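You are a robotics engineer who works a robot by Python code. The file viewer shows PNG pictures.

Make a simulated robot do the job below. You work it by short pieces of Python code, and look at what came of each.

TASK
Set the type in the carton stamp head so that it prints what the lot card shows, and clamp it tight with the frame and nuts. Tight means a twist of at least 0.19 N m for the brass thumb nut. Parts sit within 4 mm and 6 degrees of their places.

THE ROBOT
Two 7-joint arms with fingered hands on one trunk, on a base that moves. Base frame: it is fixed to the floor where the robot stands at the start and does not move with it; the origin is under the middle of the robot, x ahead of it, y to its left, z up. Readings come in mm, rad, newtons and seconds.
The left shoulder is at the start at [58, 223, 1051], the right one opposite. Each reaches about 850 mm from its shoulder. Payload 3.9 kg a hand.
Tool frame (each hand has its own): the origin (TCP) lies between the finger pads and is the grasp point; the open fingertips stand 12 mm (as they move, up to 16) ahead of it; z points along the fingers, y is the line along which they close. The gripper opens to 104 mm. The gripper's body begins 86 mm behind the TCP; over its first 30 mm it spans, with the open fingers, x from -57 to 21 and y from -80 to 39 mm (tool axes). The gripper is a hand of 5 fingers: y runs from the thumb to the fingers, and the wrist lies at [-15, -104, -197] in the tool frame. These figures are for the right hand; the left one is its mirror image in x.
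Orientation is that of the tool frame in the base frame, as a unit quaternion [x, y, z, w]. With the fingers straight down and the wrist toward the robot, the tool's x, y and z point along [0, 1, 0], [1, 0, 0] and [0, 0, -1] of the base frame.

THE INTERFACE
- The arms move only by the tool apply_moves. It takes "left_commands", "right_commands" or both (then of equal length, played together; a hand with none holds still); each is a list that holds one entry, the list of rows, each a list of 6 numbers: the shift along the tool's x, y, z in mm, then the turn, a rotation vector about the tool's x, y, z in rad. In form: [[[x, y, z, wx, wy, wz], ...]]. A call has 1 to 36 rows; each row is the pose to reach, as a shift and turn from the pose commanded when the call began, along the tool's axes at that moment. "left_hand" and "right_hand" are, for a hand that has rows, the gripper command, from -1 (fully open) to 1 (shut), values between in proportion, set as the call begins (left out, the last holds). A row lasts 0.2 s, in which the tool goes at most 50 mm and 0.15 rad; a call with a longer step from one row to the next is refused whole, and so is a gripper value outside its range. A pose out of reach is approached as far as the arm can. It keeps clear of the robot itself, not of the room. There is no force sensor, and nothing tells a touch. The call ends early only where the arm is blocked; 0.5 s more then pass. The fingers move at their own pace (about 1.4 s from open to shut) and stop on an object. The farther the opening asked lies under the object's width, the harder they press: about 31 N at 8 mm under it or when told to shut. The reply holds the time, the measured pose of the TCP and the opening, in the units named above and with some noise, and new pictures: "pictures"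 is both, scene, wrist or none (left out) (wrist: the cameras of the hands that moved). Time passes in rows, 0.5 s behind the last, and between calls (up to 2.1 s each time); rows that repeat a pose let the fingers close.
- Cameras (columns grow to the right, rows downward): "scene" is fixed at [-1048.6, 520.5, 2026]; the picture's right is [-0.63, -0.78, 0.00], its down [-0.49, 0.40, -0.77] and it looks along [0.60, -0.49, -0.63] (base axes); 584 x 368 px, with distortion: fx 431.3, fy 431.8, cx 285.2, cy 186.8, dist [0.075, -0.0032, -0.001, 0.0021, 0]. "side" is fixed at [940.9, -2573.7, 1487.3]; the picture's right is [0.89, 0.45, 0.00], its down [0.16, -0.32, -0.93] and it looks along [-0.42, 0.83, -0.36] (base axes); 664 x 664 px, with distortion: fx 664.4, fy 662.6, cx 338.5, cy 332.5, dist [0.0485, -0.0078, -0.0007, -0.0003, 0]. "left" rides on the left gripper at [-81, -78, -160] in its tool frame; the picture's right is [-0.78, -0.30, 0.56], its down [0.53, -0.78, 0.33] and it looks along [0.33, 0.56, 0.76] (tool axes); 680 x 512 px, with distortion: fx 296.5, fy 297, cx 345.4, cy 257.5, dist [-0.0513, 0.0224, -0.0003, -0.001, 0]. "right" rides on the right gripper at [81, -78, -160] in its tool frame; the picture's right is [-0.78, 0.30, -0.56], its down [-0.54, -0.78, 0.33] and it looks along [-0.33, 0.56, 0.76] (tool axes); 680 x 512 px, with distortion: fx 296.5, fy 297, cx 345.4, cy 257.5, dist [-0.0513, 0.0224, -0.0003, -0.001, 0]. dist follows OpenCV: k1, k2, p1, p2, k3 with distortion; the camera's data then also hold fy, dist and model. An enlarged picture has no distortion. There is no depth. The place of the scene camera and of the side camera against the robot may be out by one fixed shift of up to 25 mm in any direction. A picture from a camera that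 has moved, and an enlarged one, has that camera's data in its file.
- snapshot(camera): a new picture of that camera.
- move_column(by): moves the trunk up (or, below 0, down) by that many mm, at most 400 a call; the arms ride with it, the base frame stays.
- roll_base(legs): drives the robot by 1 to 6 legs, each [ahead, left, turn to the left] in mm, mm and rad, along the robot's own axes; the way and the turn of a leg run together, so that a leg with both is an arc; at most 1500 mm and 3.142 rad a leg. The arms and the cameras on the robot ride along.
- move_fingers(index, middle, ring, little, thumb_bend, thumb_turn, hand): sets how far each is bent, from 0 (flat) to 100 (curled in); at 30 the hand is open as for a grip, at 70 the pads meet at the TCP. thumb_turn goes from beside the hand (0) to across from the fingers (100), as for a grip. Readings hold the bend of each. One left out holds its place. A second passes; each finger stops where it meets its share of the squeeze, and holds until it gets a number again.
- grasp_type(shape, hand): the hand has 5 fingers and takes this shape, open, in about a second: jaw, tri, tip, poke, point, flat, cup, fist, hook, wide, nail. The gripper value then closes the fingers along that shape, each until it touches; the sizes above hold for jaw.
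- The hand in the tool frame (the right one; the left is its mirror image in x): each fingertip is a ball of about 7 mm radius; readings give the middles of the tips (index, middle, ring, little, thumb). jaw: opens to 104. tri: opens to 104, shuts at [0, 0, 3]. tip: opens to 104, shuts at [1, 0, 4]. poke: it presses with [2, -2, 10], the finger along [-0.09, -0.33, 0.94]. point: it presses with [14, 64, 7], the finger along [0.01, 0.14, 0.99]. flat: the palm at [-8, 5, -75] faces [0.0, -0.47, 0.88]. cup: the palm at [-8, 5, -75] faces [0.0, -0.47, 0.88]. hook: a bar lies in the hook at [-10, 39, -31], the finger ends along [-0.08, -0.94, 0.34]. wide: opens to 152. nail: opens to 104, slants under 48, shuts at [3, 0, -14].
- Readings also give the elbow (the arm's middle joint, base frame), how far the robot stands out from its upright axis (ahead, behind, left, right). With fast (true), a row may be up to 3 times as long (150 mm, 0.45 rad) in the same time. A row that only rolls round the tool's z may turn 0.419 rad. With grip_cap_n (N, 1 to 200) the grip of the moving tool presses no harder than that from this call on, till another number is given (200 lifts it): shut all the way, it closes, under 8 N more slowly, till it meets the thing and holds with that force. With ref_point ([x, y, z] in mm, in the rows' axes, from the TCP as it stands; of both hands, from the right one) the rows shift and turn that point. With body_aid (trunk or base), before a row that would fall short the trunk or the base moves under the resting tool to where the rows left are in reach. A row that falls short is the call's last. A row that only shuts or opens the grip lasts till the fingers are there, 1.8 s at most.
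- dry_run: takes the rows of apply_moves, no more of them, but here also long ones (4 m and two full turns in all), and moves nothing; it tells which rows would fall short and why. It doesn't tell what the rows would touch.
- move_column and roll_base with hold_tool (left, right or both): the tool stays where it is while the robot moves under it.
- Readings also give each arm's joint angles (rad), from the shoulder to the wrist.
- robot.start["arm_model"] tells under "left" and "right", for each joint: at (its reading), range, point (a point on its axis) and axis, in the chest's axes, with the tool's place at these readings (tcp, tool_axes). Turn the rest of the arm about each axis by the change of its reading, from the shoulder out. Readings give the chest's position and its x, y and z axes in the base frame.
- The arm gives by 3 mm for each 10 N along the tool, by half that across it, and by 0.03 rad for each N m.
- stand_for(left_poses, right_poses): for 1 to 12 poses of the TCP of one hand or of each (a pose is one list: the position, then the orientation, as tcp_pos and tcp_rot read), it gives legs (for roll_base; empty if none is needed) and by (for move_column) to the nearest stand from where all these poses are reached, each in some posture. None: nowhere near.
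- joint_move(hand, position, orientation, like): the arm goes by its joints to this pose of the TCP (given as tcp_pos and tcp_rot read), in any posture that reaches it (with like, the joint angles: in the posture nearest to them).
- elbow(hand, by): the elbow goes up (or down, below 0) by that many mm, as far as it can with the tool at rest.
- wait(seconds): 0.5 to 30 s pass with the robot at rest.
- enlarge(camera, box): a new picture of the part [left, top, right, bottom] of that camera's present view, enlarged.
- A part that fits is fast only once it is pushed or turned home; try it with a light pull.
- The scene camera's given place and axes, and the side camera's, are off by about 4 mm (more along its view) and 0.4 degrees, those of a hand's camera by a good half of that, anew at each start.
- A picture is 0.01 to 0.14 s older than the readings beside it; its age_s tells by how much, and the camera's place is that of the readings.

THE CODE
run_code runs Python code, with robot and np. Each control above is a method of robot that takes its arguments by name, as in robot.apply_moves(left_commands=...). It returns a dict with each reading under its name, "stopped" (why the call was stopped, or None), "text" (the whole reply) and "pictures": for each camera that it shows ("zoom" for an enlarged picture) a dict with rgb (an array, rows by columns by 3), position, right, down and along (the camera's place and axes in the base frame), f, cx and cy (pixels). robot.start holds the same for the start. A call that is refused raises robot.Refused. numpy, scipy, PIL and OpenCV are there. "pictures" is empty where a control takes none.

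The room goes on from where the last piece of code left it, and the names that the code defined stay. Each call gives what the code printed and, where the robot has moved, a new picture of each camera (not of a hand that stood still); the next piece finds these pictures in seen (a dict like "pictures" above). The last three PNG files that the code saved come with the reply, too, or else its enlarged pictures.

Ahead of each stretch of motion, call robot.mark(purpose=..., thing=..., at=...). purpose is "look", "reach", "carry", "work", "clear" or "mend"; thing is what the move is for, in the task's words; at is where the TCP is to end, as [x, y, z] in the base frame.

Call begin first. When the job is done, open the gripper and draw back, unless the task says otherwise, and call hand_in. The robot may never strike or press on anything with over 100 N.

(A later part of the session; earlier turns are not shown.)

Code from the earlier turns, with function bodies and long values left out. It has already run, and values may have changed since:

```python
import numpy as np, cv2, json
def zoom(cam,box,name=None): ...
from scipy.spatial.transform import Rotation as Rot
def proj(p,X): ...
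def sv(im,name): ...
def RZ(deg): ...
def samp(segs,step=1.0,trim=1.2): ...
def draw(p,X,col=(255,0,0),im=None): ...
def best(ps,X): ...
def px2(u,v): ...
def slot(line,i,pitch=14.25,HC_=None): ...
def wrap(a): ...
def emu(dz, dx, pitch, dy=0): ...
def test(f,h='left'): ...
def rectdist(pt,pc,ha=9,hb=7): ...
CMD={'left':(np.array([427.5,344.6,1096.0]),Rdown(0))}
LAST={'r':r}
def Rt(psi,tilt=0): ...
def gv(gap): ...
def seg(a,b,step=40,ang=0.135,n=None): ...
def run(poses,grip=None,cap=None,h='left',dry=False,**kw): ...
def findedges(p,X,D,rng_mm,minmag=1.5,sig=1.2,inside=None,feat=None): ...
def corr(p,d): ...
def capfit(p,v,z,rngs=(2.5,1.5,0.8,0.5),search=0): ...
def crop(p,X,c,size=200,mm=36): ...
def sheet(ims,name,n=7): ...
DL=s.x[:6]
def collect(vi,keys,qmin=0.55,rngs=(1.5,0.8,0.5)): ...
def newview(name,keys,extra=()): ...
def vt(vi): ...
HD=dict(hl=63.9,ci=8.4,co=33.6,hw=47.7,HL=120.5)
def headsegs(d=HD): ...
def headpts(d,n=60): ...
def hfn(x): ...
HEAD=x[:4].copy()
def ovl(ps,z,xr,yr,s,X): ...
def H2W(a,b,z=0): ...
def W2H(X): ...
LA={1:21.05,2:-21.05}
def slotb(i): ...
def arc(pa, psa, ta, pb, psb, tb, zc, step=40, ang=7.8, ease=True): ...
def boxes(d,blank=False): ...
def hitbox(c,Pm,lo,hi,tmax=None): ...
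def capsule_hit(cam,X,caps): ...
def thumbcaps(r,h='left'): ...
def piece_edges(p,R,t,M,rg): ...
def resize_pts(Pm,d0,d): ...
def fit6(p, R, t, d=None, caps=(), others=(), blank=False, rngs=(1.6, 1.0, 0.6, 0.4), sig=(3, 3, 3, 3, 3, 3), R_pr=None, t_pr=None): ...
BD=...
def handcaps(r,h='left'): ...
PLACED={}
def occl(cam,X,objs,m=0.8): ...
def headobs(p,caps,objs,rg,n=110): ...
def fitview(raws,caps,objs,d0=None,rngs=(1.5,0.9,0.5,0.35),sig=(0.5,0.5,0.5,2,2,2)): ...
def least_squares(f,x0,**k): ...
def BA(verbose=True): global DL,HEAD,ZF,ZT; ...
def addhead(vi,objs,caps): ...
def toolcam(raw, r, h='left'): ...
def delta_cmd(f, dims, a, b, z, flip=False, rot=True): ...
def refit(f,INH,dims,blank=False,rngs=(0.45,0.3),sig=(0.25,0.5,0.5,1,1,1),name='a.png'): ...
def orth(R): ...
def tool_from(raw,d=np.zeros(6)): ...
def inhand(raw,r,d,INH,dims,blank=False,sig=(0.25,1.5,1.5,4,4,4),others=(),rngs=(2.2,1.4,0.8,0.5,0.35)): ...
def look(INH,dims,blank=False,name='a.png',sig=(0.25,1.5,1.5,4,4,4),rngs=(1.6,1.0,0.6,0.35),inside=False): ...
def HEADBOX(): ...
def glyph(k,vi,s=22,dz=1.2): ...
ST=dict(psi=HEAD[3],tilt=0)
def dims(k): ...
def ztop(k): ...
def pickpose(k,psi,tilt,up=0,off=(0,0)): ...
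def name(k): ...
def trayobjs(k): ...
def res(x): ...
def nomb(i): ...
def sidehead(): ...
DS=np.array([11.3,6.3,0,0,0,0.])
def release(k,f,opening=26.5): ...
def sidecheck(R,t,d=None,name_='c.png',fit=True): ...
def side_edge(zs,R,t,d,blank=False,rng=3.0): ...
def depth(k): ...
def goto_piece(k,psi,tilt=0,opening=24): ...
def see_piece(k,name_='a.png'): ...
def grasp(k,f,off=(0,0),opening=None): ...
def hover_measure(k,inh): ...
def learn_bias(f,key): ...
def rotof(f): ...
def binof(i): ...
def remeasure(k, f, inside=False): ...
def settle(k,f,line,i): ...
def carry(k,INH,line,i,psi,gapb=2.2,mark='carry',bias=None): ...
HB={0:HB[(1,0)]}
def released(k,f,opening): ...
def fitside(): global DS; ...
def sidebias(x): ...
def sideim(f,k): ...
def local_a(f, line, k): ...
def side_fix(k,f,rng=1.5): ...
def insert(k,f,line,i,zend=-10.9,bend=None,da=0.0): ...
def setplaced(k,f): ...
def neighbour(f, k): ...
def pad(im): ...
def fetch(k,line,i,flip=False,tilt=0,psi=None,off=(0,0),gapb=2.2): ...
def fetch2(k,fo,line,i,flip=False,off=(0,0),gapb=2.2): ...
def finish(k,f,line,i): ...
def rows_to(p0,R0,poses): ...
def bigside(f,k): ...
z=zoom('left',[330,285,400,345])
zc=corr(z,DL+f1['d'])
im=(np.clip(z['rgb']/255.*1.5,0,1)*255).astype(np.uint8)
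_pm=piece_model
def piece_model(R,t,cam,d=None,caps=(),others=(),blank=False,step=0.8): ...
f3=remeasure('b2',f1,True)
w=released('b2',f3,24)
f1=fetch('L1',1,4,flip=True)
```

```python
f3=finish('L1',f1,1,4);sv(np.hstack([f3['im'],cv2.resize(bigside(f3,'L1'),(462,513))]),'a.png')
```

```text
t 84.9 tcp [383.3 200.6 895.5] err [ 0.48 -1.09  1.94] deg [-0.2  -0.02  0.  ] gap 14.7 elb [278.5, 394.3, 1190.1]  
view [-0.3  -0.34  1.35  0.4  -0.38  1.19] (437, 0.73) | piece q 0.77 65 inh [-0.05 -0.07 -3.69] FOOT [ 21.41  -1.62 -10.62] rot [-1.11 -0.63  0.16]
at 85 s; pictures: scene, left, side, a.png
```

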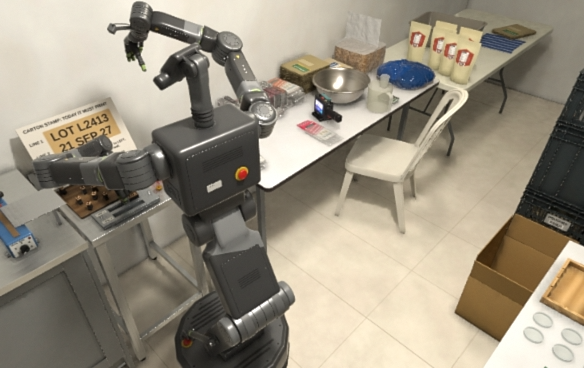

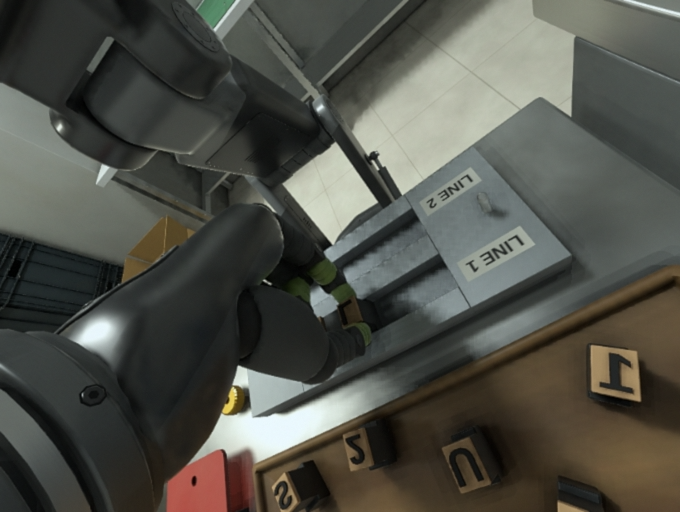

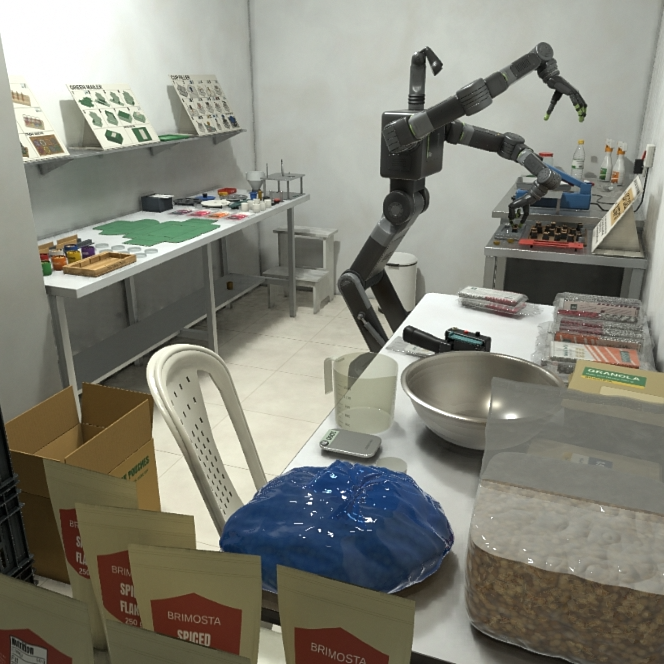

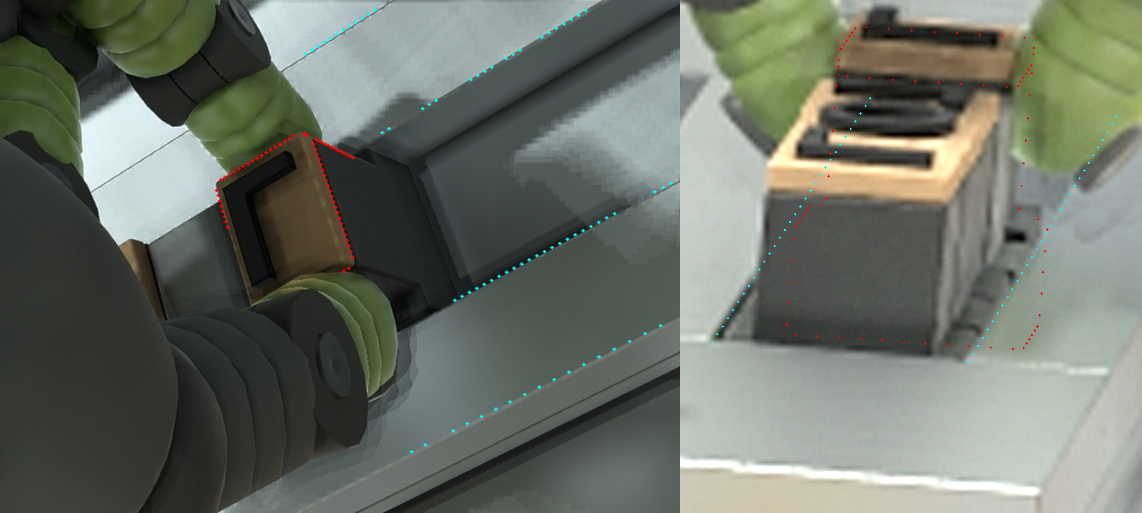

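```python
def step(prev,k,line,i,**kw):
    f3=ST['f3'];assert f3['foot'][2]<-9.0,'not seated'
    w=released(prev,f3,24);assert w>22.3,'not free'
    f1=fetch(k,line,i,**kw)
    if k[0]=='b' or f1['q']<0.55: return
    ims=list(ST['ims']);f3=finish(k,f1,line,i);sheet(ims+[f3['im'],pad(cv2.resize(bigside(f3,k),(462,513)))],'a.png',3)
step('L1','2a',1,5)
```

```text
t 86.5 tcp [383.3 200.6 895.6] err [ 0.48 -1.09  2.04] deg [-0.11 -0.09  0.  ] gap 22.9 elb [278.5, 394.3, 1190.1]  
tips [[0.0, 18.8, 3.7], [-0.6, -20.3, 2.5]] free width 25.1
t 90.0 tcp [542.8 256.6 917.2] err [-0.47 -0.9   0.65] deg [-0.11  0.12  0.16] gap 22.8 elb [270.6, 402.9, 1195.9]  
[[0.0, 18.8, 3.7], [-0.6, -20.3, 2.5]]
see 2a dx [-0.66 -0.07 -0.01  0.02 -0.01  0.15] q 0.69 148
t 91.0 tcp [546.  256.5 894.5] err [ 0.31 -0.98  2.89] deg [-0.23  0.16  0.15] gap 22.8 elb [275.6, 393.1, 1179.0]  
[[0.0, 18.8, 3.7], [-0.6, -20.3, 2.5]]
t 92.4 tcp [545.9 256.4 894.6] err [ 0.21 -1.08  2.99] deg [-0.23  0.16  0.15] gap 13.6 elb [275.6, 393.1, 1179.0]  
[[-2.7, 12.9, 3.6], [0.1, -13.8, 3.2]]
in hand [-1.23 -0.52 -3.09] x [ 0.23 -0.86 -0.17 -0.26  1.72 -2.64] q 0.77 lift 1.02
t 96.5 tcp [381.1 218.7 911.8] err [-0.49 -1.38  2.53] deg [-0.03  0.01 -0.07] gap 12.7 elb [175.7, 492.2, 1190.1]  
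view [-0.54  0.37  0.2  -2.39 -1.99  1.12] (466, 0.74) | piece q 0.78 79 inh [-1.43 -0.63 -2.68] FOOT [21.83 13.61  4.75] rot [ 1.04 -0.91  3.2 ]
side dz 0.6365983658419575 (0.05, 20)
=> q 0.81 inh [-1.57 -0.8  -3.  ] FOOT [21.73 13.52  5.06] rot [ 1.16 -1.05  3.22] tips [[-1.5, 13.0, 3.6], [-0.9, -14.4, 3.2]]
bias 0 (array([-1.47, -2.2 ,  3.15]), array([ 0.11, -0.01, -0.11]))
local [(0.03, 0.06, 78), None]
neighbour L1 [20.89 -1.37 18.52] q 0.87 92
t 97.0 tcp [381.2 219.7 908.6] err [-0.23 -0.77  2.63] deg [ 0.25 -0.01 -0.2 ] gap 12.7 elb [171.2, 496.1, 1191.3]  
view [-0.35 -0.11  0.37 -0.48 -1.44  0.1 ] (462, 0.69) | piece q 0.74 77 inh [-1.56 -0.81 -2.95] FOOT [21.74 13.76  1.23] rot [-0.11  0.07 -0.09]
side fix -0.4 FOOT [21.95 13.96  0.83]
t 98.3 tcp [379.7 218.1 896.8] err [-0.92 -1.13  2.56] deg [-0.03  0.04 -0.29] gap 12.7 elb [167.3, 493.0, 1189.1]  
view [-0.18 -0.3  -0.12  0.16 -0.39  0.85] (440, 0.7) | piece q 0.43 21 inh [-1.47 -0.82 -2.92] FOOT [ 20.59  12.75 -10.47] rot [-0.5   0.07  0.3 ]
at 98 s; pictures: scene, left, side
```

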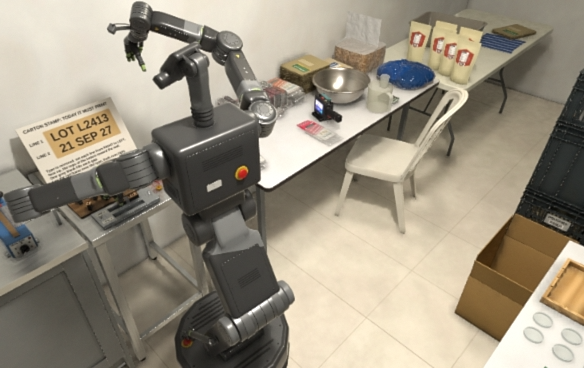

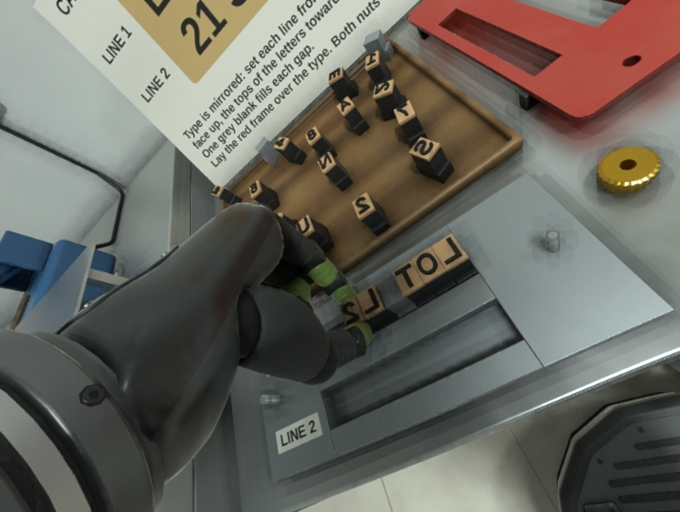

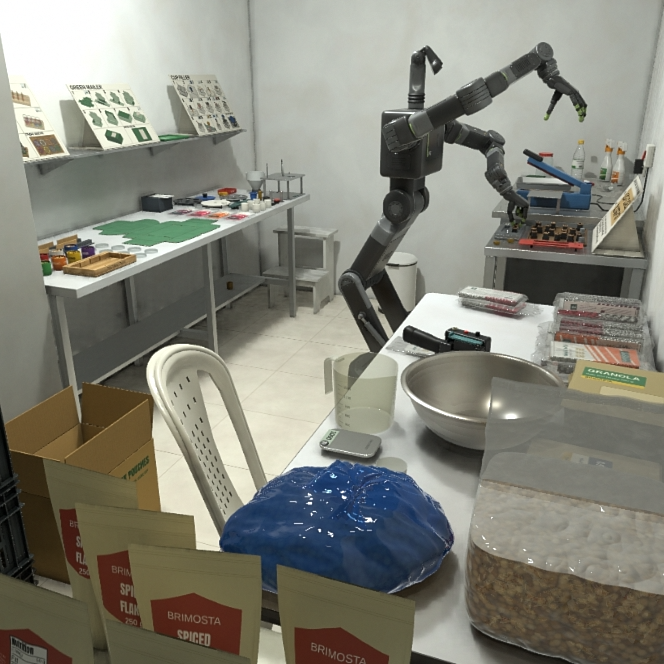

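View /workdir/runs/start0/a.png

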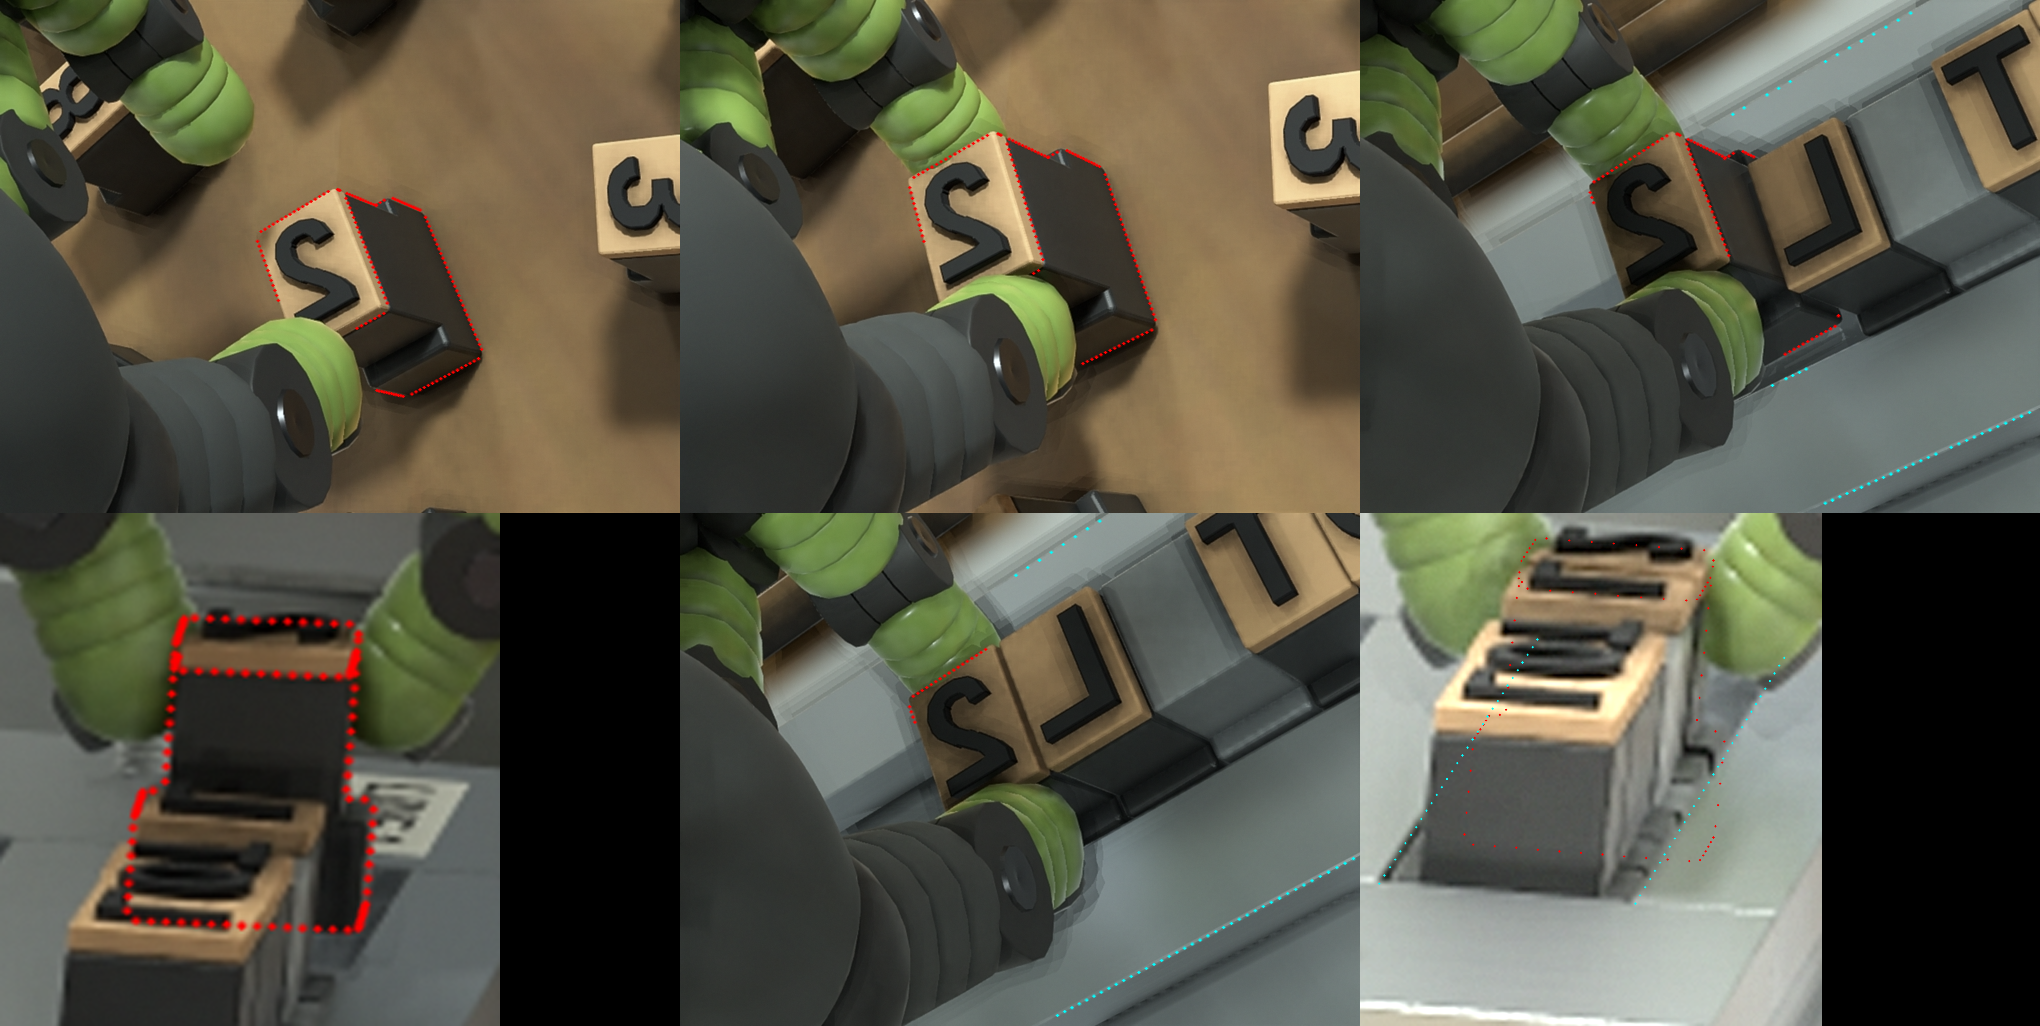

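```python
def sheet(ims,name,n=7):
    ims=list(ims)+[ims[0]*0]*(-len(ims)%n);im=np.vstack([np.hstack(ims[i:i+n]) for i in range(0,len(ims),n)])
    if im.shape[1]>1400: im=cv2.resize(im,None,fx=1400/im.shape[1],fy=1400/im.shape[1],interpolation=cv2.INTER_AREA)
    sv(im,name)
HB[0]=(np.array([-1.8,-1.5,2.5]),0)
step('2a','4',1,6)
```

```text
t 99.9 tcp [379.7 218.1 896.8] err [-0.92 -1.13  2.56] deg [-0.03  0.04 -0.29] gap 21.9 elb [167.3, 493.0, 1189.1]  
tips [[-0.2, 18.7, 3.7], [0.8, -20.1, 2.8]] free width 24.8
t 102.6 tcp [598.8 251.5 919. ] err [ 0.43 -1.49  2.45] deg [-0.21  0.1  -0.03] gap 21.9 elb [284.4, 390.5, 1189.3]  
[[-0.2, 18.7, 3.7], [0.8, -20.1, 2.8]]
see 4 dx [-2.2  -0.78 -0.    0.01  0.01  0.22] q 0.67 153
t 103.6 tcp [597.1 251.4 894.1] err [-0.58 -1.31  3.51] deg [-0.03 -0.    0.2 ] gap 21.9 elb [279.9, 385.2, 1174.3]  
[[-0.2, 18.7, 3.7], [0.8, -20.1, 2.8]]
t 104.9 tcp [597.3 251.  893.7] err [-0.38 -1.71  3.11] deg [-0.18 -0.05  0.2 ] gap 12.1 elb [279.8, 379.3, 1175.2]  
[[-0.6, 11.5, 4.3], [0.9, -14.2, 3.1]]
in hand [ 0.36 -1.24 -2.93] x [-0.34  1.32 -1.8   0.02  0.76 -1.51] q 0.82 lift -0.61
t 107.7 tcp [379.7 233.2 911.1] err [-1.02 -0.34  2.16] deg [0.09 0.11 0.33] gap 12.1 elb [163.2, 503.1, 1193.1]  
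view [-0.58 -0.2   0.89 -0.18 -2.3  -0.78] (411, 0.62) | piece q 0.74 81 inh [ 0.29 -1.19 -3.05] FOOT [22.01 29.86  4.19] rot [ 0.83 -1.17  0.44]
side dz 0.937430414926735 (0.04, 20)
=> q 0.72 inh [ 0.02 -1.52 -3.67] FOOT [21.8  29.67  4.8 ] rot [ 1.   -1.43  0.66] tips [[-0.6, 11.5, 4.3], [0.9, -14.2, 3.1]]
bias 0 (array([-1.39, -1.01,  2.56]), array([0.09, 0.09, 0.28]))
local [(0.0, 0.09, 69), None]
neighbour 2a [21.2  12.92 18.52] q 0.54 108
t 108.9 tcp [379.6 231.8 895.9] err [-1.25  0.62  2.69] deg [ 0.04 -0.15 -0.01] gap 11.2 elb [163.7, 501.3, 1190.6]  
view [-0.3  -0.    0.78  0.53 -0.81  0.54] (380, 0.7) | piece q 0.41 22 inh [ 0.06 -1.53 -3.55] FOOT [ 21.25  27.11 -11.19] rot [-0.5  -0.3   0.16]
at 109 s; pictures: scene, left, side, a.png
```

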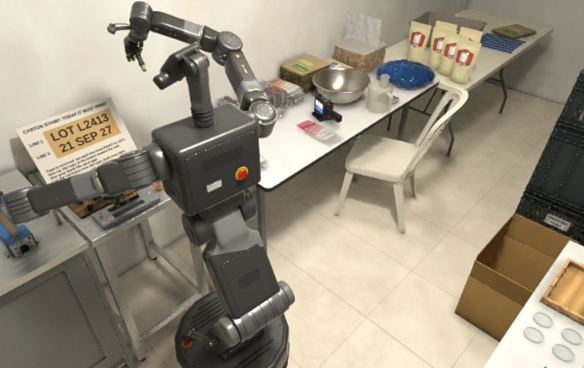

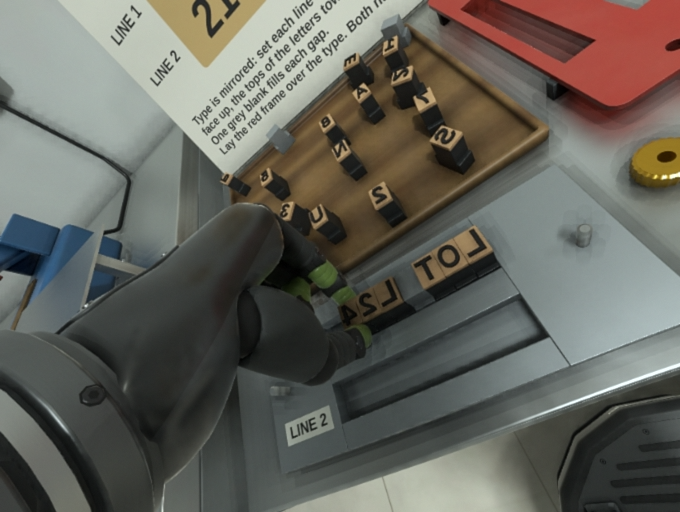

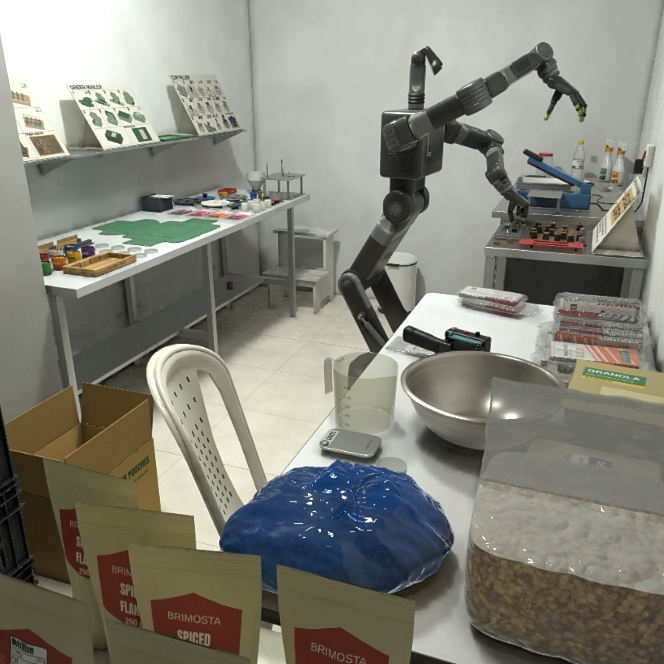

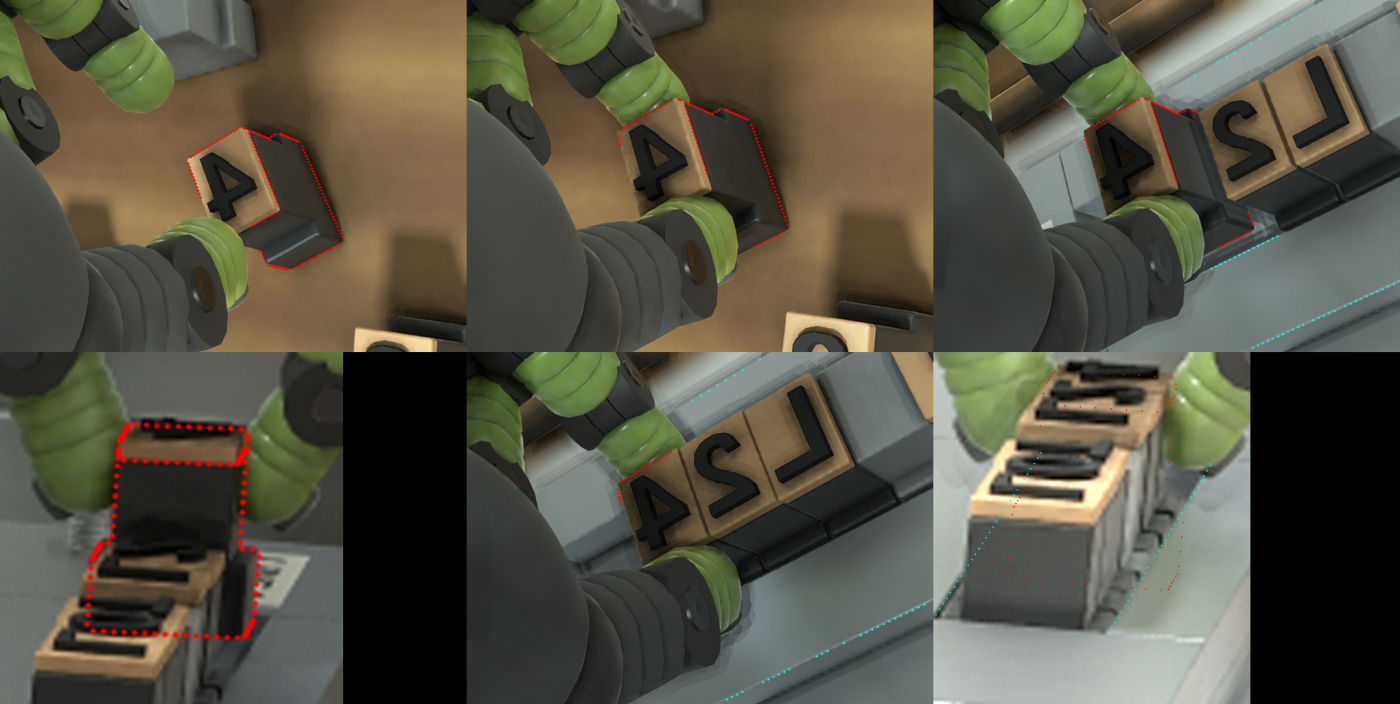

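```python
import inspect
LEAN=1.4
def carry(k,INH,line,i,psi,gapb=2.2,mark='carry',bias=None):
    c,Rc=CMD['left'];d=dims(k);tilt=ST['tilt']
    Rp=INH[0];lean=np.degrees(np.arcsin(Rp[1,2]));Rx=Rot.from_rotvec([np.radians(LEAN-lean),0,0]).as_matrix()
    if abs(np.degrees(np.arcsin((Rx@Rp)[1,2]))-LEAN)>abs(np.degrees(np.arcsin((Rx.T@Rp)[1,2]))-LEAN): Rx=Rx.T
    con=INH[1]+Rp@[0,0,-depth(k)];Rp=Rx@Rp;footl=con+Rp@[0,0,depth(k)-d[4]]
    R0=Rt(psi,tilt);sg=(R0@Rp)[:2,0]@RZ(HEAD[3])[:2,0];R=RZ(HEAD[3]+(0 if sg>0 else 180)-1.0)@Rp.T
    assert Rot.from_matrix(R@R0.T).magnitude()<0.15
    b=nomb(i)+gapb;bias=HB[0 if psi>-90 else 1][0] if bias is None else bias
    p=H2W(LA[line],b,4.0)-R@footl-bias
    zc=905.0+(p[2]-HEAD[2]-4.0)
    robot.mark(purpose=mark,thing='type piece '+name(k),at=[float(v) for v in H2W(LA[line],nomb(i),-11)-R@footl])
    lift=[(c+[0,0,10],Rc),(np.r_[c[:2],zc-1],Rc)]
    side=RZ(HEAD[3])@[0,2.0,0];fly=arc(c,ST['psi'],tilt,p+side,psi,tilt,zc,ang=7.5);fly[-1]=(fly[-1][0],R)
    down=[(p+[0,0,9]+side,R),(p+[0,0,1.5],R),(p,R)]
    t=run(lift+fly[1::2]+down+[(p-[0,0,16],R)],dry=True)
    if 'short' in t: print(t);raise RuntimeError('reach')
    run(lift+fly+down);ST.update(psi=psi,held=name(k))
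HB[1]=(np.array([-3.0,0.2,1.7]),0)
step('4','1b',1,7,flip=True,gapb=2.6)
```

```text
t 110.5 tcp [379.5 231.7 896. ] err [-1.35  0.52  2.79] deg [ 0.04 -0.15 -0.01] gap 22.3 elb [163.7, 501.3, 1190.6]  
tips [[-1.0, 19.1, 5.1], [-0.4, -20.1, 3.0]] free width 25.2
t 112.7 tcp [451.6 311.  918.9] err [ 1.11 -0.39  2.35] deg [-0.04 -0.16 -0.05] gap 22.3 elb [132.7, 526.7, 1241.0]  
[[-1.0, 19.1, 5.1], [-0.4, -20.1, 3.0]]
see 1b dx [ 0.29  0.47  0.   -0.01 -0.01 -0.12] q 0.76 156
t 113.7 tcp [451.5 311.7 892.6] err [-0.53  0.12  2.41] deg [-0.07 -0.24  0.21] gap 22.3 elb [143.7, 520.3, 1238.3]  
[[-1.0, 19.1, 5.1], [-0.4, -20.1, 3.0]]
t 115.0 tcp [451.4 311.7 893. ] err [-0.63  0.12  2.81] deg [-0.07 -0.24  0.21] gap 11.5 elb [143.7, 520.3, 1238.3]  
[[-0.4, 12.2, 3.9], [-0.7, -14.9, 2.5]]
in hand [ 0.16 -1.22 -3.2 ] x [ 0.29 -0.48 -1.4   0.22 -0.5  -0.37] q 0.86 lift -0.2
t 120.6 tcp [376.2 245.1 912.7] err [-1.83 -1.33  3.25] deg [0.04 0.23 0.16] gap 11.2 elb [266.3, 423.0, 1213.1]  
view [ 0.   -0.11  0.62 -0.81 -0.13 -0.81] (501, 0.76) | piece q 0.72 119 inh [-0.07 -0.99 -3.4 ] FOOT [20.99 43.76  5.04] rot [-0.09  0.46 -0.9 ]
side dz 0.7160125230991932 (0.04, 20)
=> q 0.72 inh [-0.24 -1.18 -3.78] FOOT [21.18 43.92  5.41] rot [-0.13  0.48 -0.97] tips [[-0.9, 12.2, 4.4], [-0.7, -14.9, 2.5]]
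bias 1 (array([-2.71,  0.32,  2.53]), array([0.1 , 0.25, 0.16]))
local [(-0.27, 0.0, 26), (0.1, 0.01, 51)]
t 121.8 tcp [378.  242.1 896. ] err [ 0.01 -1.21  2.87] deg [-0.26  0.21  0.08] gap 11.1 elb [265.2, 417.7, 1207.1]  
view [ 0.21 -0.82  0.36  1.38  0.28 -1.61] (426, 0.69) | piece q 0.76 71 inh [-0.21 -1.13 -3.7 ] FOOT [ 21.39  41.06 -10.32] rot [-1.05 -0.49  0.01]
at 122 s; pictures: scene, left, side, a.png
```

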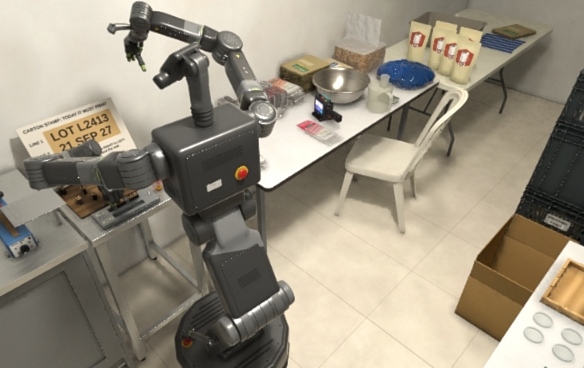

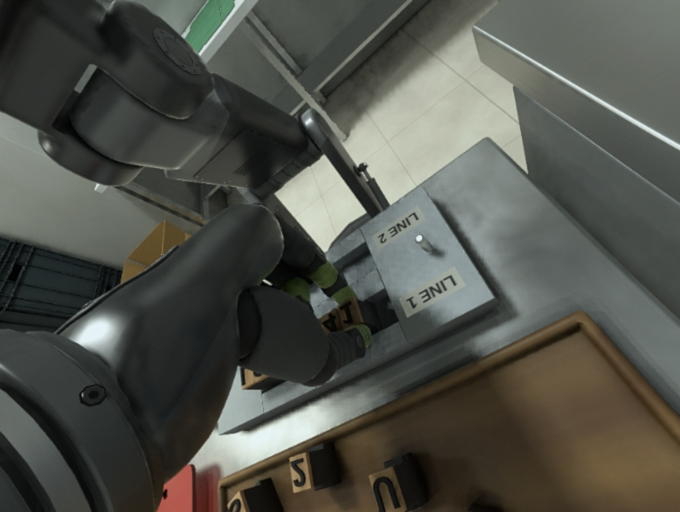

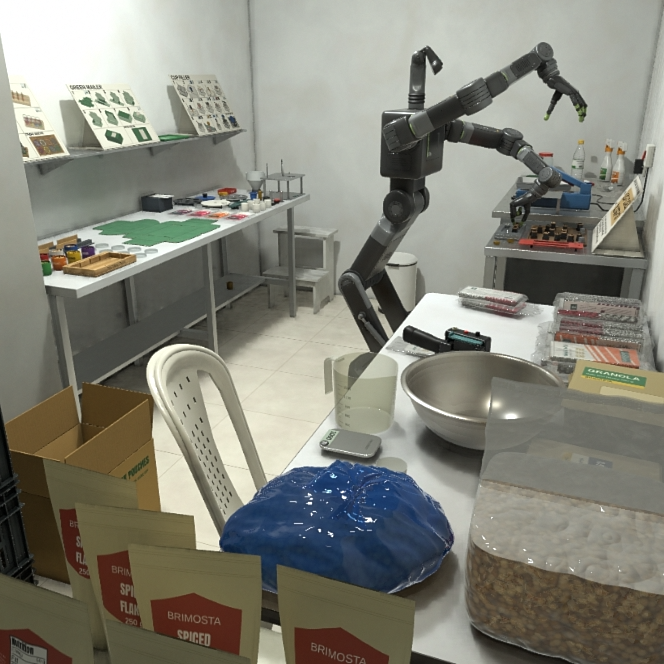

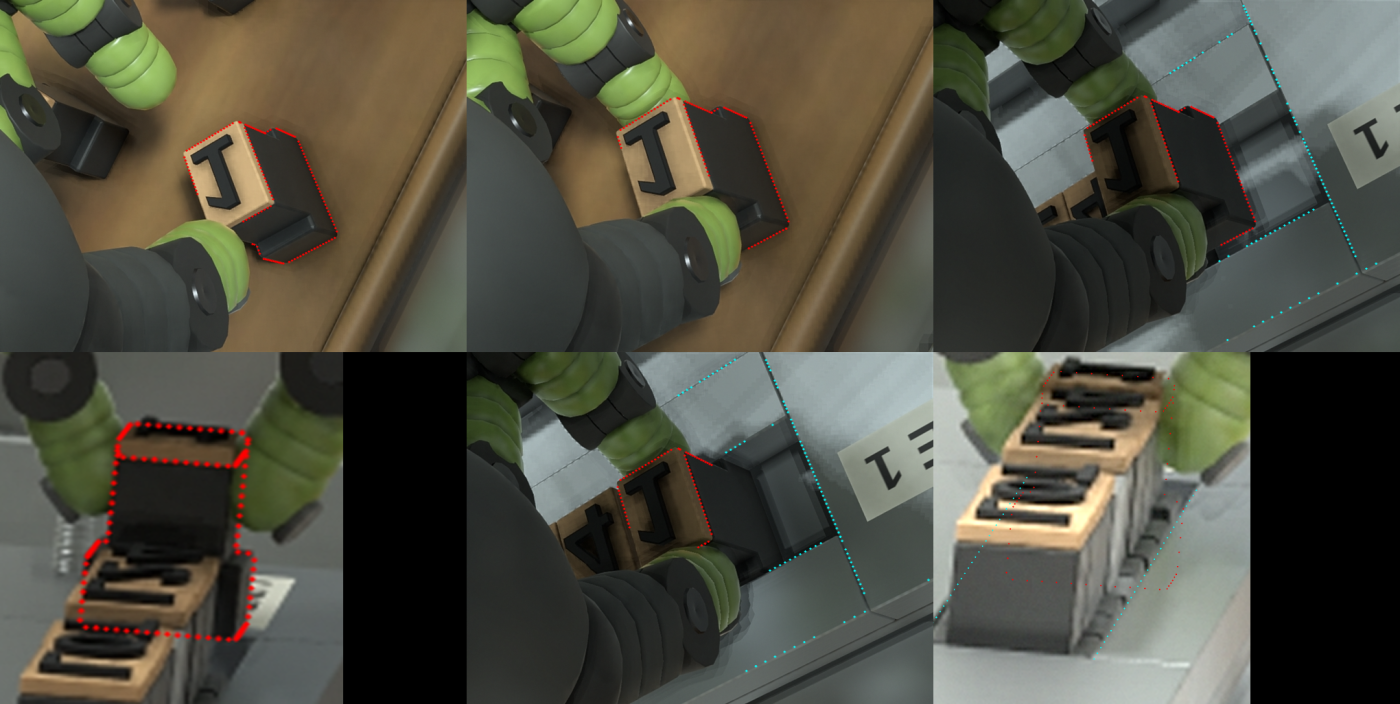

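```python
def binof(i):
    if i==0: return -56.4
    if i==8: return (ST['lastb']+14+57.2)/2
    return ST['lastb']+14.7
w=released('1b',ST['f3'],24);assert w>22.3
f1=fetch('3',1,8,gapb=2.0)
```

```text
t 123.4 tcp [377.3 241.9 895.9] err [-0.69 -1.41  2.77] deg [-0.   -0.02  0.24] gap 25.0 elb [264.9, 414.1, 1208.4]  
tips [[-0.3, 19.0, 3.9], [0.6, -19.7, 3.3]] free width 24.7
t 128.9 tcp [497.9 272.8 918.5] err [ 0.17 -1.36  1.95] deg [ 0.16 -0.04 -0.31] gap 25.0 elb [190.8, 495.9, 1245.0]  
[[-0.3, 19.0, 3.9], [0.6, -19.7, 3.3]]
see 3 dx [ 0.38 -1.57 -0.    0.02 -0.    0.01] q 0.6 161
t 130.1 tcp [498.4 273.9 893.5] err [ 0.18 -0.96  2.28] deg [-0.01  0.06  0.1 ] gap 25.0 elb [196.3, 491.4, 1238.2]  
[[-0.3, 19.0, 3.9], [0.6, -19.7, 3.3]]
t 131.4 tcp [497.2 274.1 893.3] err [-1.02 -0.76  2.08] deg [-0.04 -0.1   0.1 ] gap 16.0 elb [197.2, 494.2, 1241.7]  
[[-0.7, 14.0, 3.3], [-0.7, -14.0, 2.5]]
in hand [-0.75 -0.68 -4.16] x [ 0.22  0.56  0.39 -0.47  0.72 -2.45] q 0.84 lift 1.58
t 133.9 tcp [375.9 260.3 909.8] err [-1.01 -1.5   2.18] deg [-0.18  0.07  0.18] gap 15.5 elb [150.7, 517.6, 1217.5]  
view [-0.35  0.24  0.22 -1.28 -1.01  1.21] (411, 0.78) | piece q 0.66 77 inh [-0.76 -0.16 -4.17] FOOT [19.14 56.63  3.24] rot [0.06 3.69 0.92]
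side dz 0.23078797190556335 (0.23, 14)
=> q 0.62 inh [-0.71 -0.14 -4.05] FOOT [19.16 56.81  3.13] rot [0.33 3.67 1.69] tips [[-1.6, 13.6, 3.6], [0.0, -12.7, 3.1]]
bias 0 (array([-1.83, -1.35,  1.72]), array([-0.06,  0.08,  0.16]))
local [(-0.03, 0.02, 54), None]
neighbour 1b [20.81 40.56 18.52] q 0.58 105
at 134 s; pictures: scene, left, side, a.png
```

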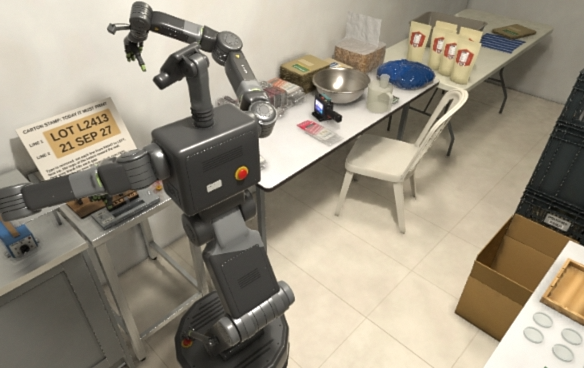

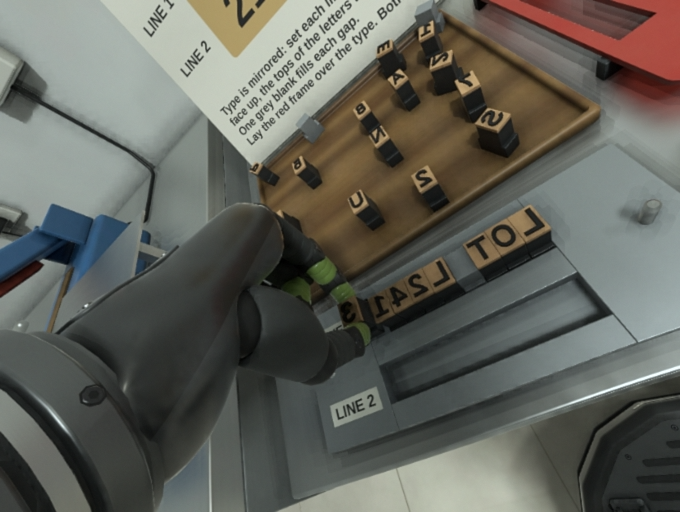

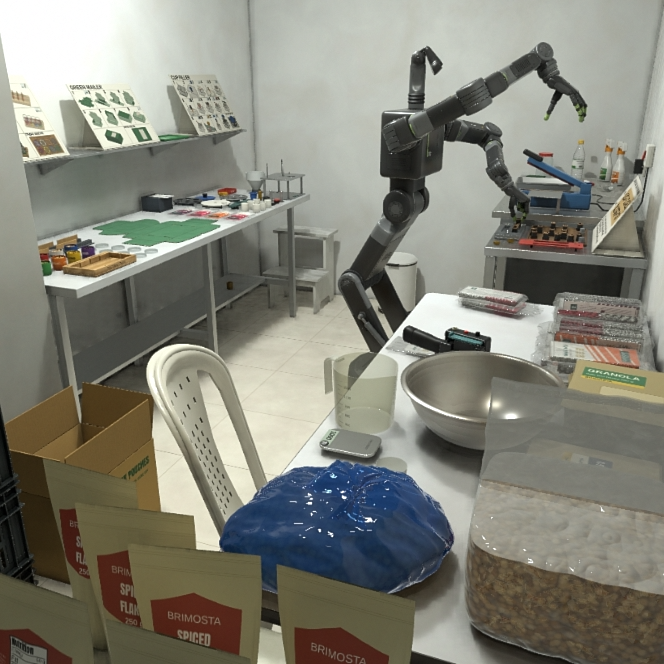

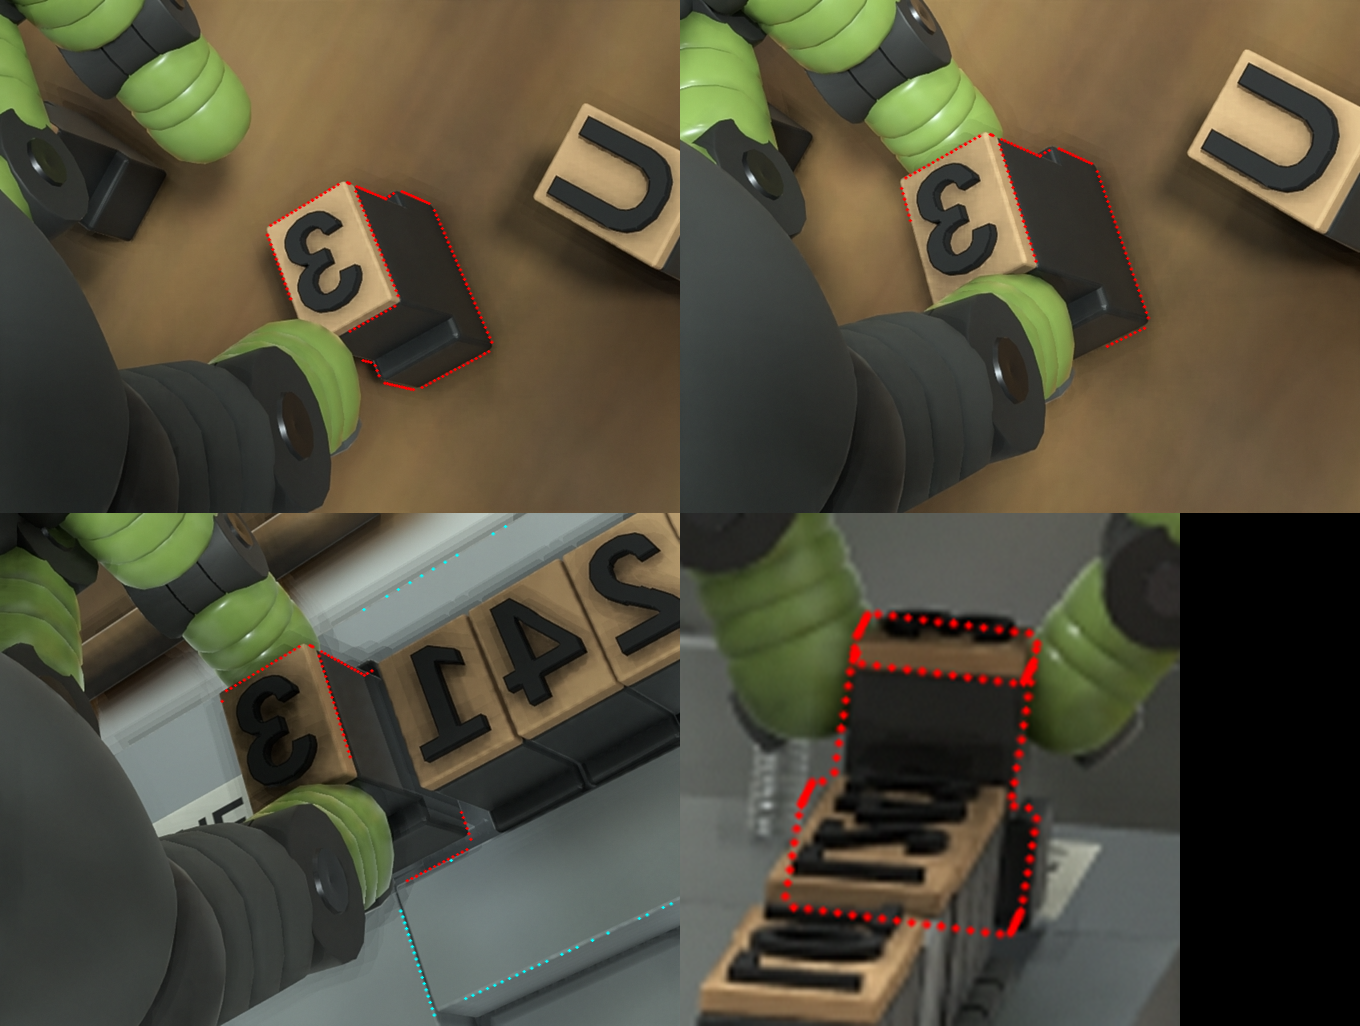

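```python
_pm2=piece_model;CAPONLY=[False]
def piece_model(*a,**k):
    M=_pm2(*a,**k)
    if CAPONLY[0]: m=M[0][:,2]>-12;M=[x[m] for x in M]
    return M
def hover_measure(k,inh):
    d=dims(k);bl=k[0]=='b';oth=[(RZ(v[2]),np.r_[v[:2],v[3]],v[4]) for v in PLACED.values()]
    CAPONLY[0]=True
    try: f0=look(inh,d,blank=bl,name=None,sig=(0.4,1.5,1.0,0.7,0.7,3))
    finally: CAPONLY[0]=False
    f=inhand(f0['raw'][0],LAST['r'],f0['d'],f0['inh'],d,bl,sig=(0.3,1,1,2,2,2),rngs=(0.7,0.5,0.35),others=oth)
    zs=zoom('side',[494,210,536,246]);dz,q=side_edge(zs,f['R'],f['t'],d,bl);print('stage2',f['foot'],rotof(f),'side dz',dz,q)
    if dz is not None and q[0]<0.35:
        dz-=sidebias(f['t'][0]);v=f['t']-f['zc']['position'];t2=f['t']+v*dz/v[2];pt,Rtl=f['tool']
        f=inhand(f0['raw'][0],LAST['r'],f0['d'],(f['inh'][0],Rtl.T@(t2-pt)),d,bl,sig=(1,1,0.08,2,2,2),rngs=(0.5,0.4,0.3),others=oth)
    f['d']=f0['d'];f['raw']=f0['raw'];f['im']=draw(f['zc'],f['X'],im=draw(f['zc'],np.array([H2W(a,b) for a in(HD['ci'],HD['co'],-HD['ci'],-HD['co']) for b in np.arange(-64,64,3)]),(0,255,255)))
    f['im']=(np.clip(f['im']/255.*1.3,0,1)*255).astype(np.uint8)
    # side camera: tilt of the cap's lower edge
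    zsc=corr(zs,DS)
    print('=> q',round(f['q'],2),'inh',f['inh'][1],'FOOT',f['foot'],'rot',rotof(f),'side after',side_edge(zs,f['R'],f['t'],d,bl,rng=1.2)[1])
    f['side']=cv2.resize(bigside(f,k),(462,513),interpolation=cv2.INTER_AREA);return f
def bigside(f,k):
    zs=zoom('side',[494,210,536,246]);d=dims(k);zsc=corr(zs,DS);off=[0.2,0,sidebias(f['t'][0])]
    u,v=proj(zsc,f['t']-[0,0,18])[0];S=5;x0,y0=int(u-72),int(v-85)
    im=cv2.resize(zs['rgb'][y0:y0+160,x0:x0+144],None,fx=S,fy=S,interpolation=cv2.INTER_CUBIC);im=(np.clip(im/255.*1.5,0,1)**0.8*255).astype(np.uint8)
    def dots(X,c):
        for a,b in (proj(zsc,X+off)-[x0,y0]+0.5)*S-0.5: cv2.circle(im,(int(round(a)),int(round(b))),3,c,-1)
    dots(piece_model(f['R'],f['t'],zsc['position'],d,blank=k[0]=='b',step=2.0)[0]@f['R'].T+f['t'],(255,0,0))
    sg=1 if ST['slot'][0]==1 else -1
    dots(np.array([H2W(sg*a,b) for a in(HD['ci'],HD['co']) for b in np.arange(-64,64,6)]),(0,255,255))
    return im
f1=hover_measure('3',ST['h']['inh']);neighbour(f1,'3');sv(np.hstack([f1['im'],f1['side']]),'a.png');ST['ims'][2:]=[f1['im'],pad(f1['side'])]
```

```text
view [-0.34  0.24  0.24 -1.31 -1.03  1.21] (410, 0.78) | piece q 0.76 51 inh [-0.8  -0.62 -4.29] FOOT [20.77 56.71  3.27] rot [ 0.28 -0.37  0.4 ]
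stage2 [21.22 56.94  3.26] [ 0.71 -1.37  0.38] side dz 0.27241695901026314 (0.08, 19)
=> q 0.72 inh [-0.75 -0.59 -4.19] FOOT [21.24 56.98  3.18] rot [ 0.69 -1.24  0.49] side after (0.08, 13)
neighbour 1b [20.81 40.56 18.52] q 0.59 105
at 134 s; pictures: a.png
```

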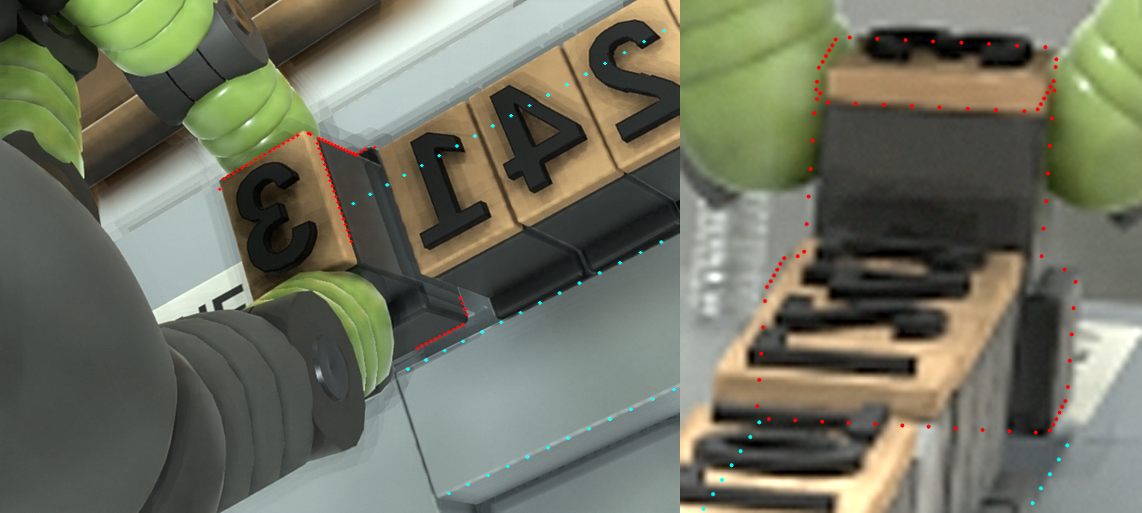

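```python
ST['lastb']=40.7
f3=insert('3',f1,1,8,bend=55.3);ST['f3']=f3;sv(np.hstack([f3['im'],cv2.resize(bigside(f3,'3'),(462,513))]),'a.png')
```

```text
t 135.9 tcp [376.9 259.8 895.9] err [-0.51 -0.67  2.38] deg [-0.09  0.16  0.02] gap 15.3 elb [151.7, 514.6, 1214.2]  
view [-0.61 -0.41  0.16  1.58 -1.53  0.68] (393, 0.72) | piece q 0.44 18 inh [-0.83 -0.61 -3.83] FOOT [ 21.63  56.15 -11.5 ] rot [-0.04 -0.08  0.1 ]
at 136 s; pictures: scene, left, side, a.png
```

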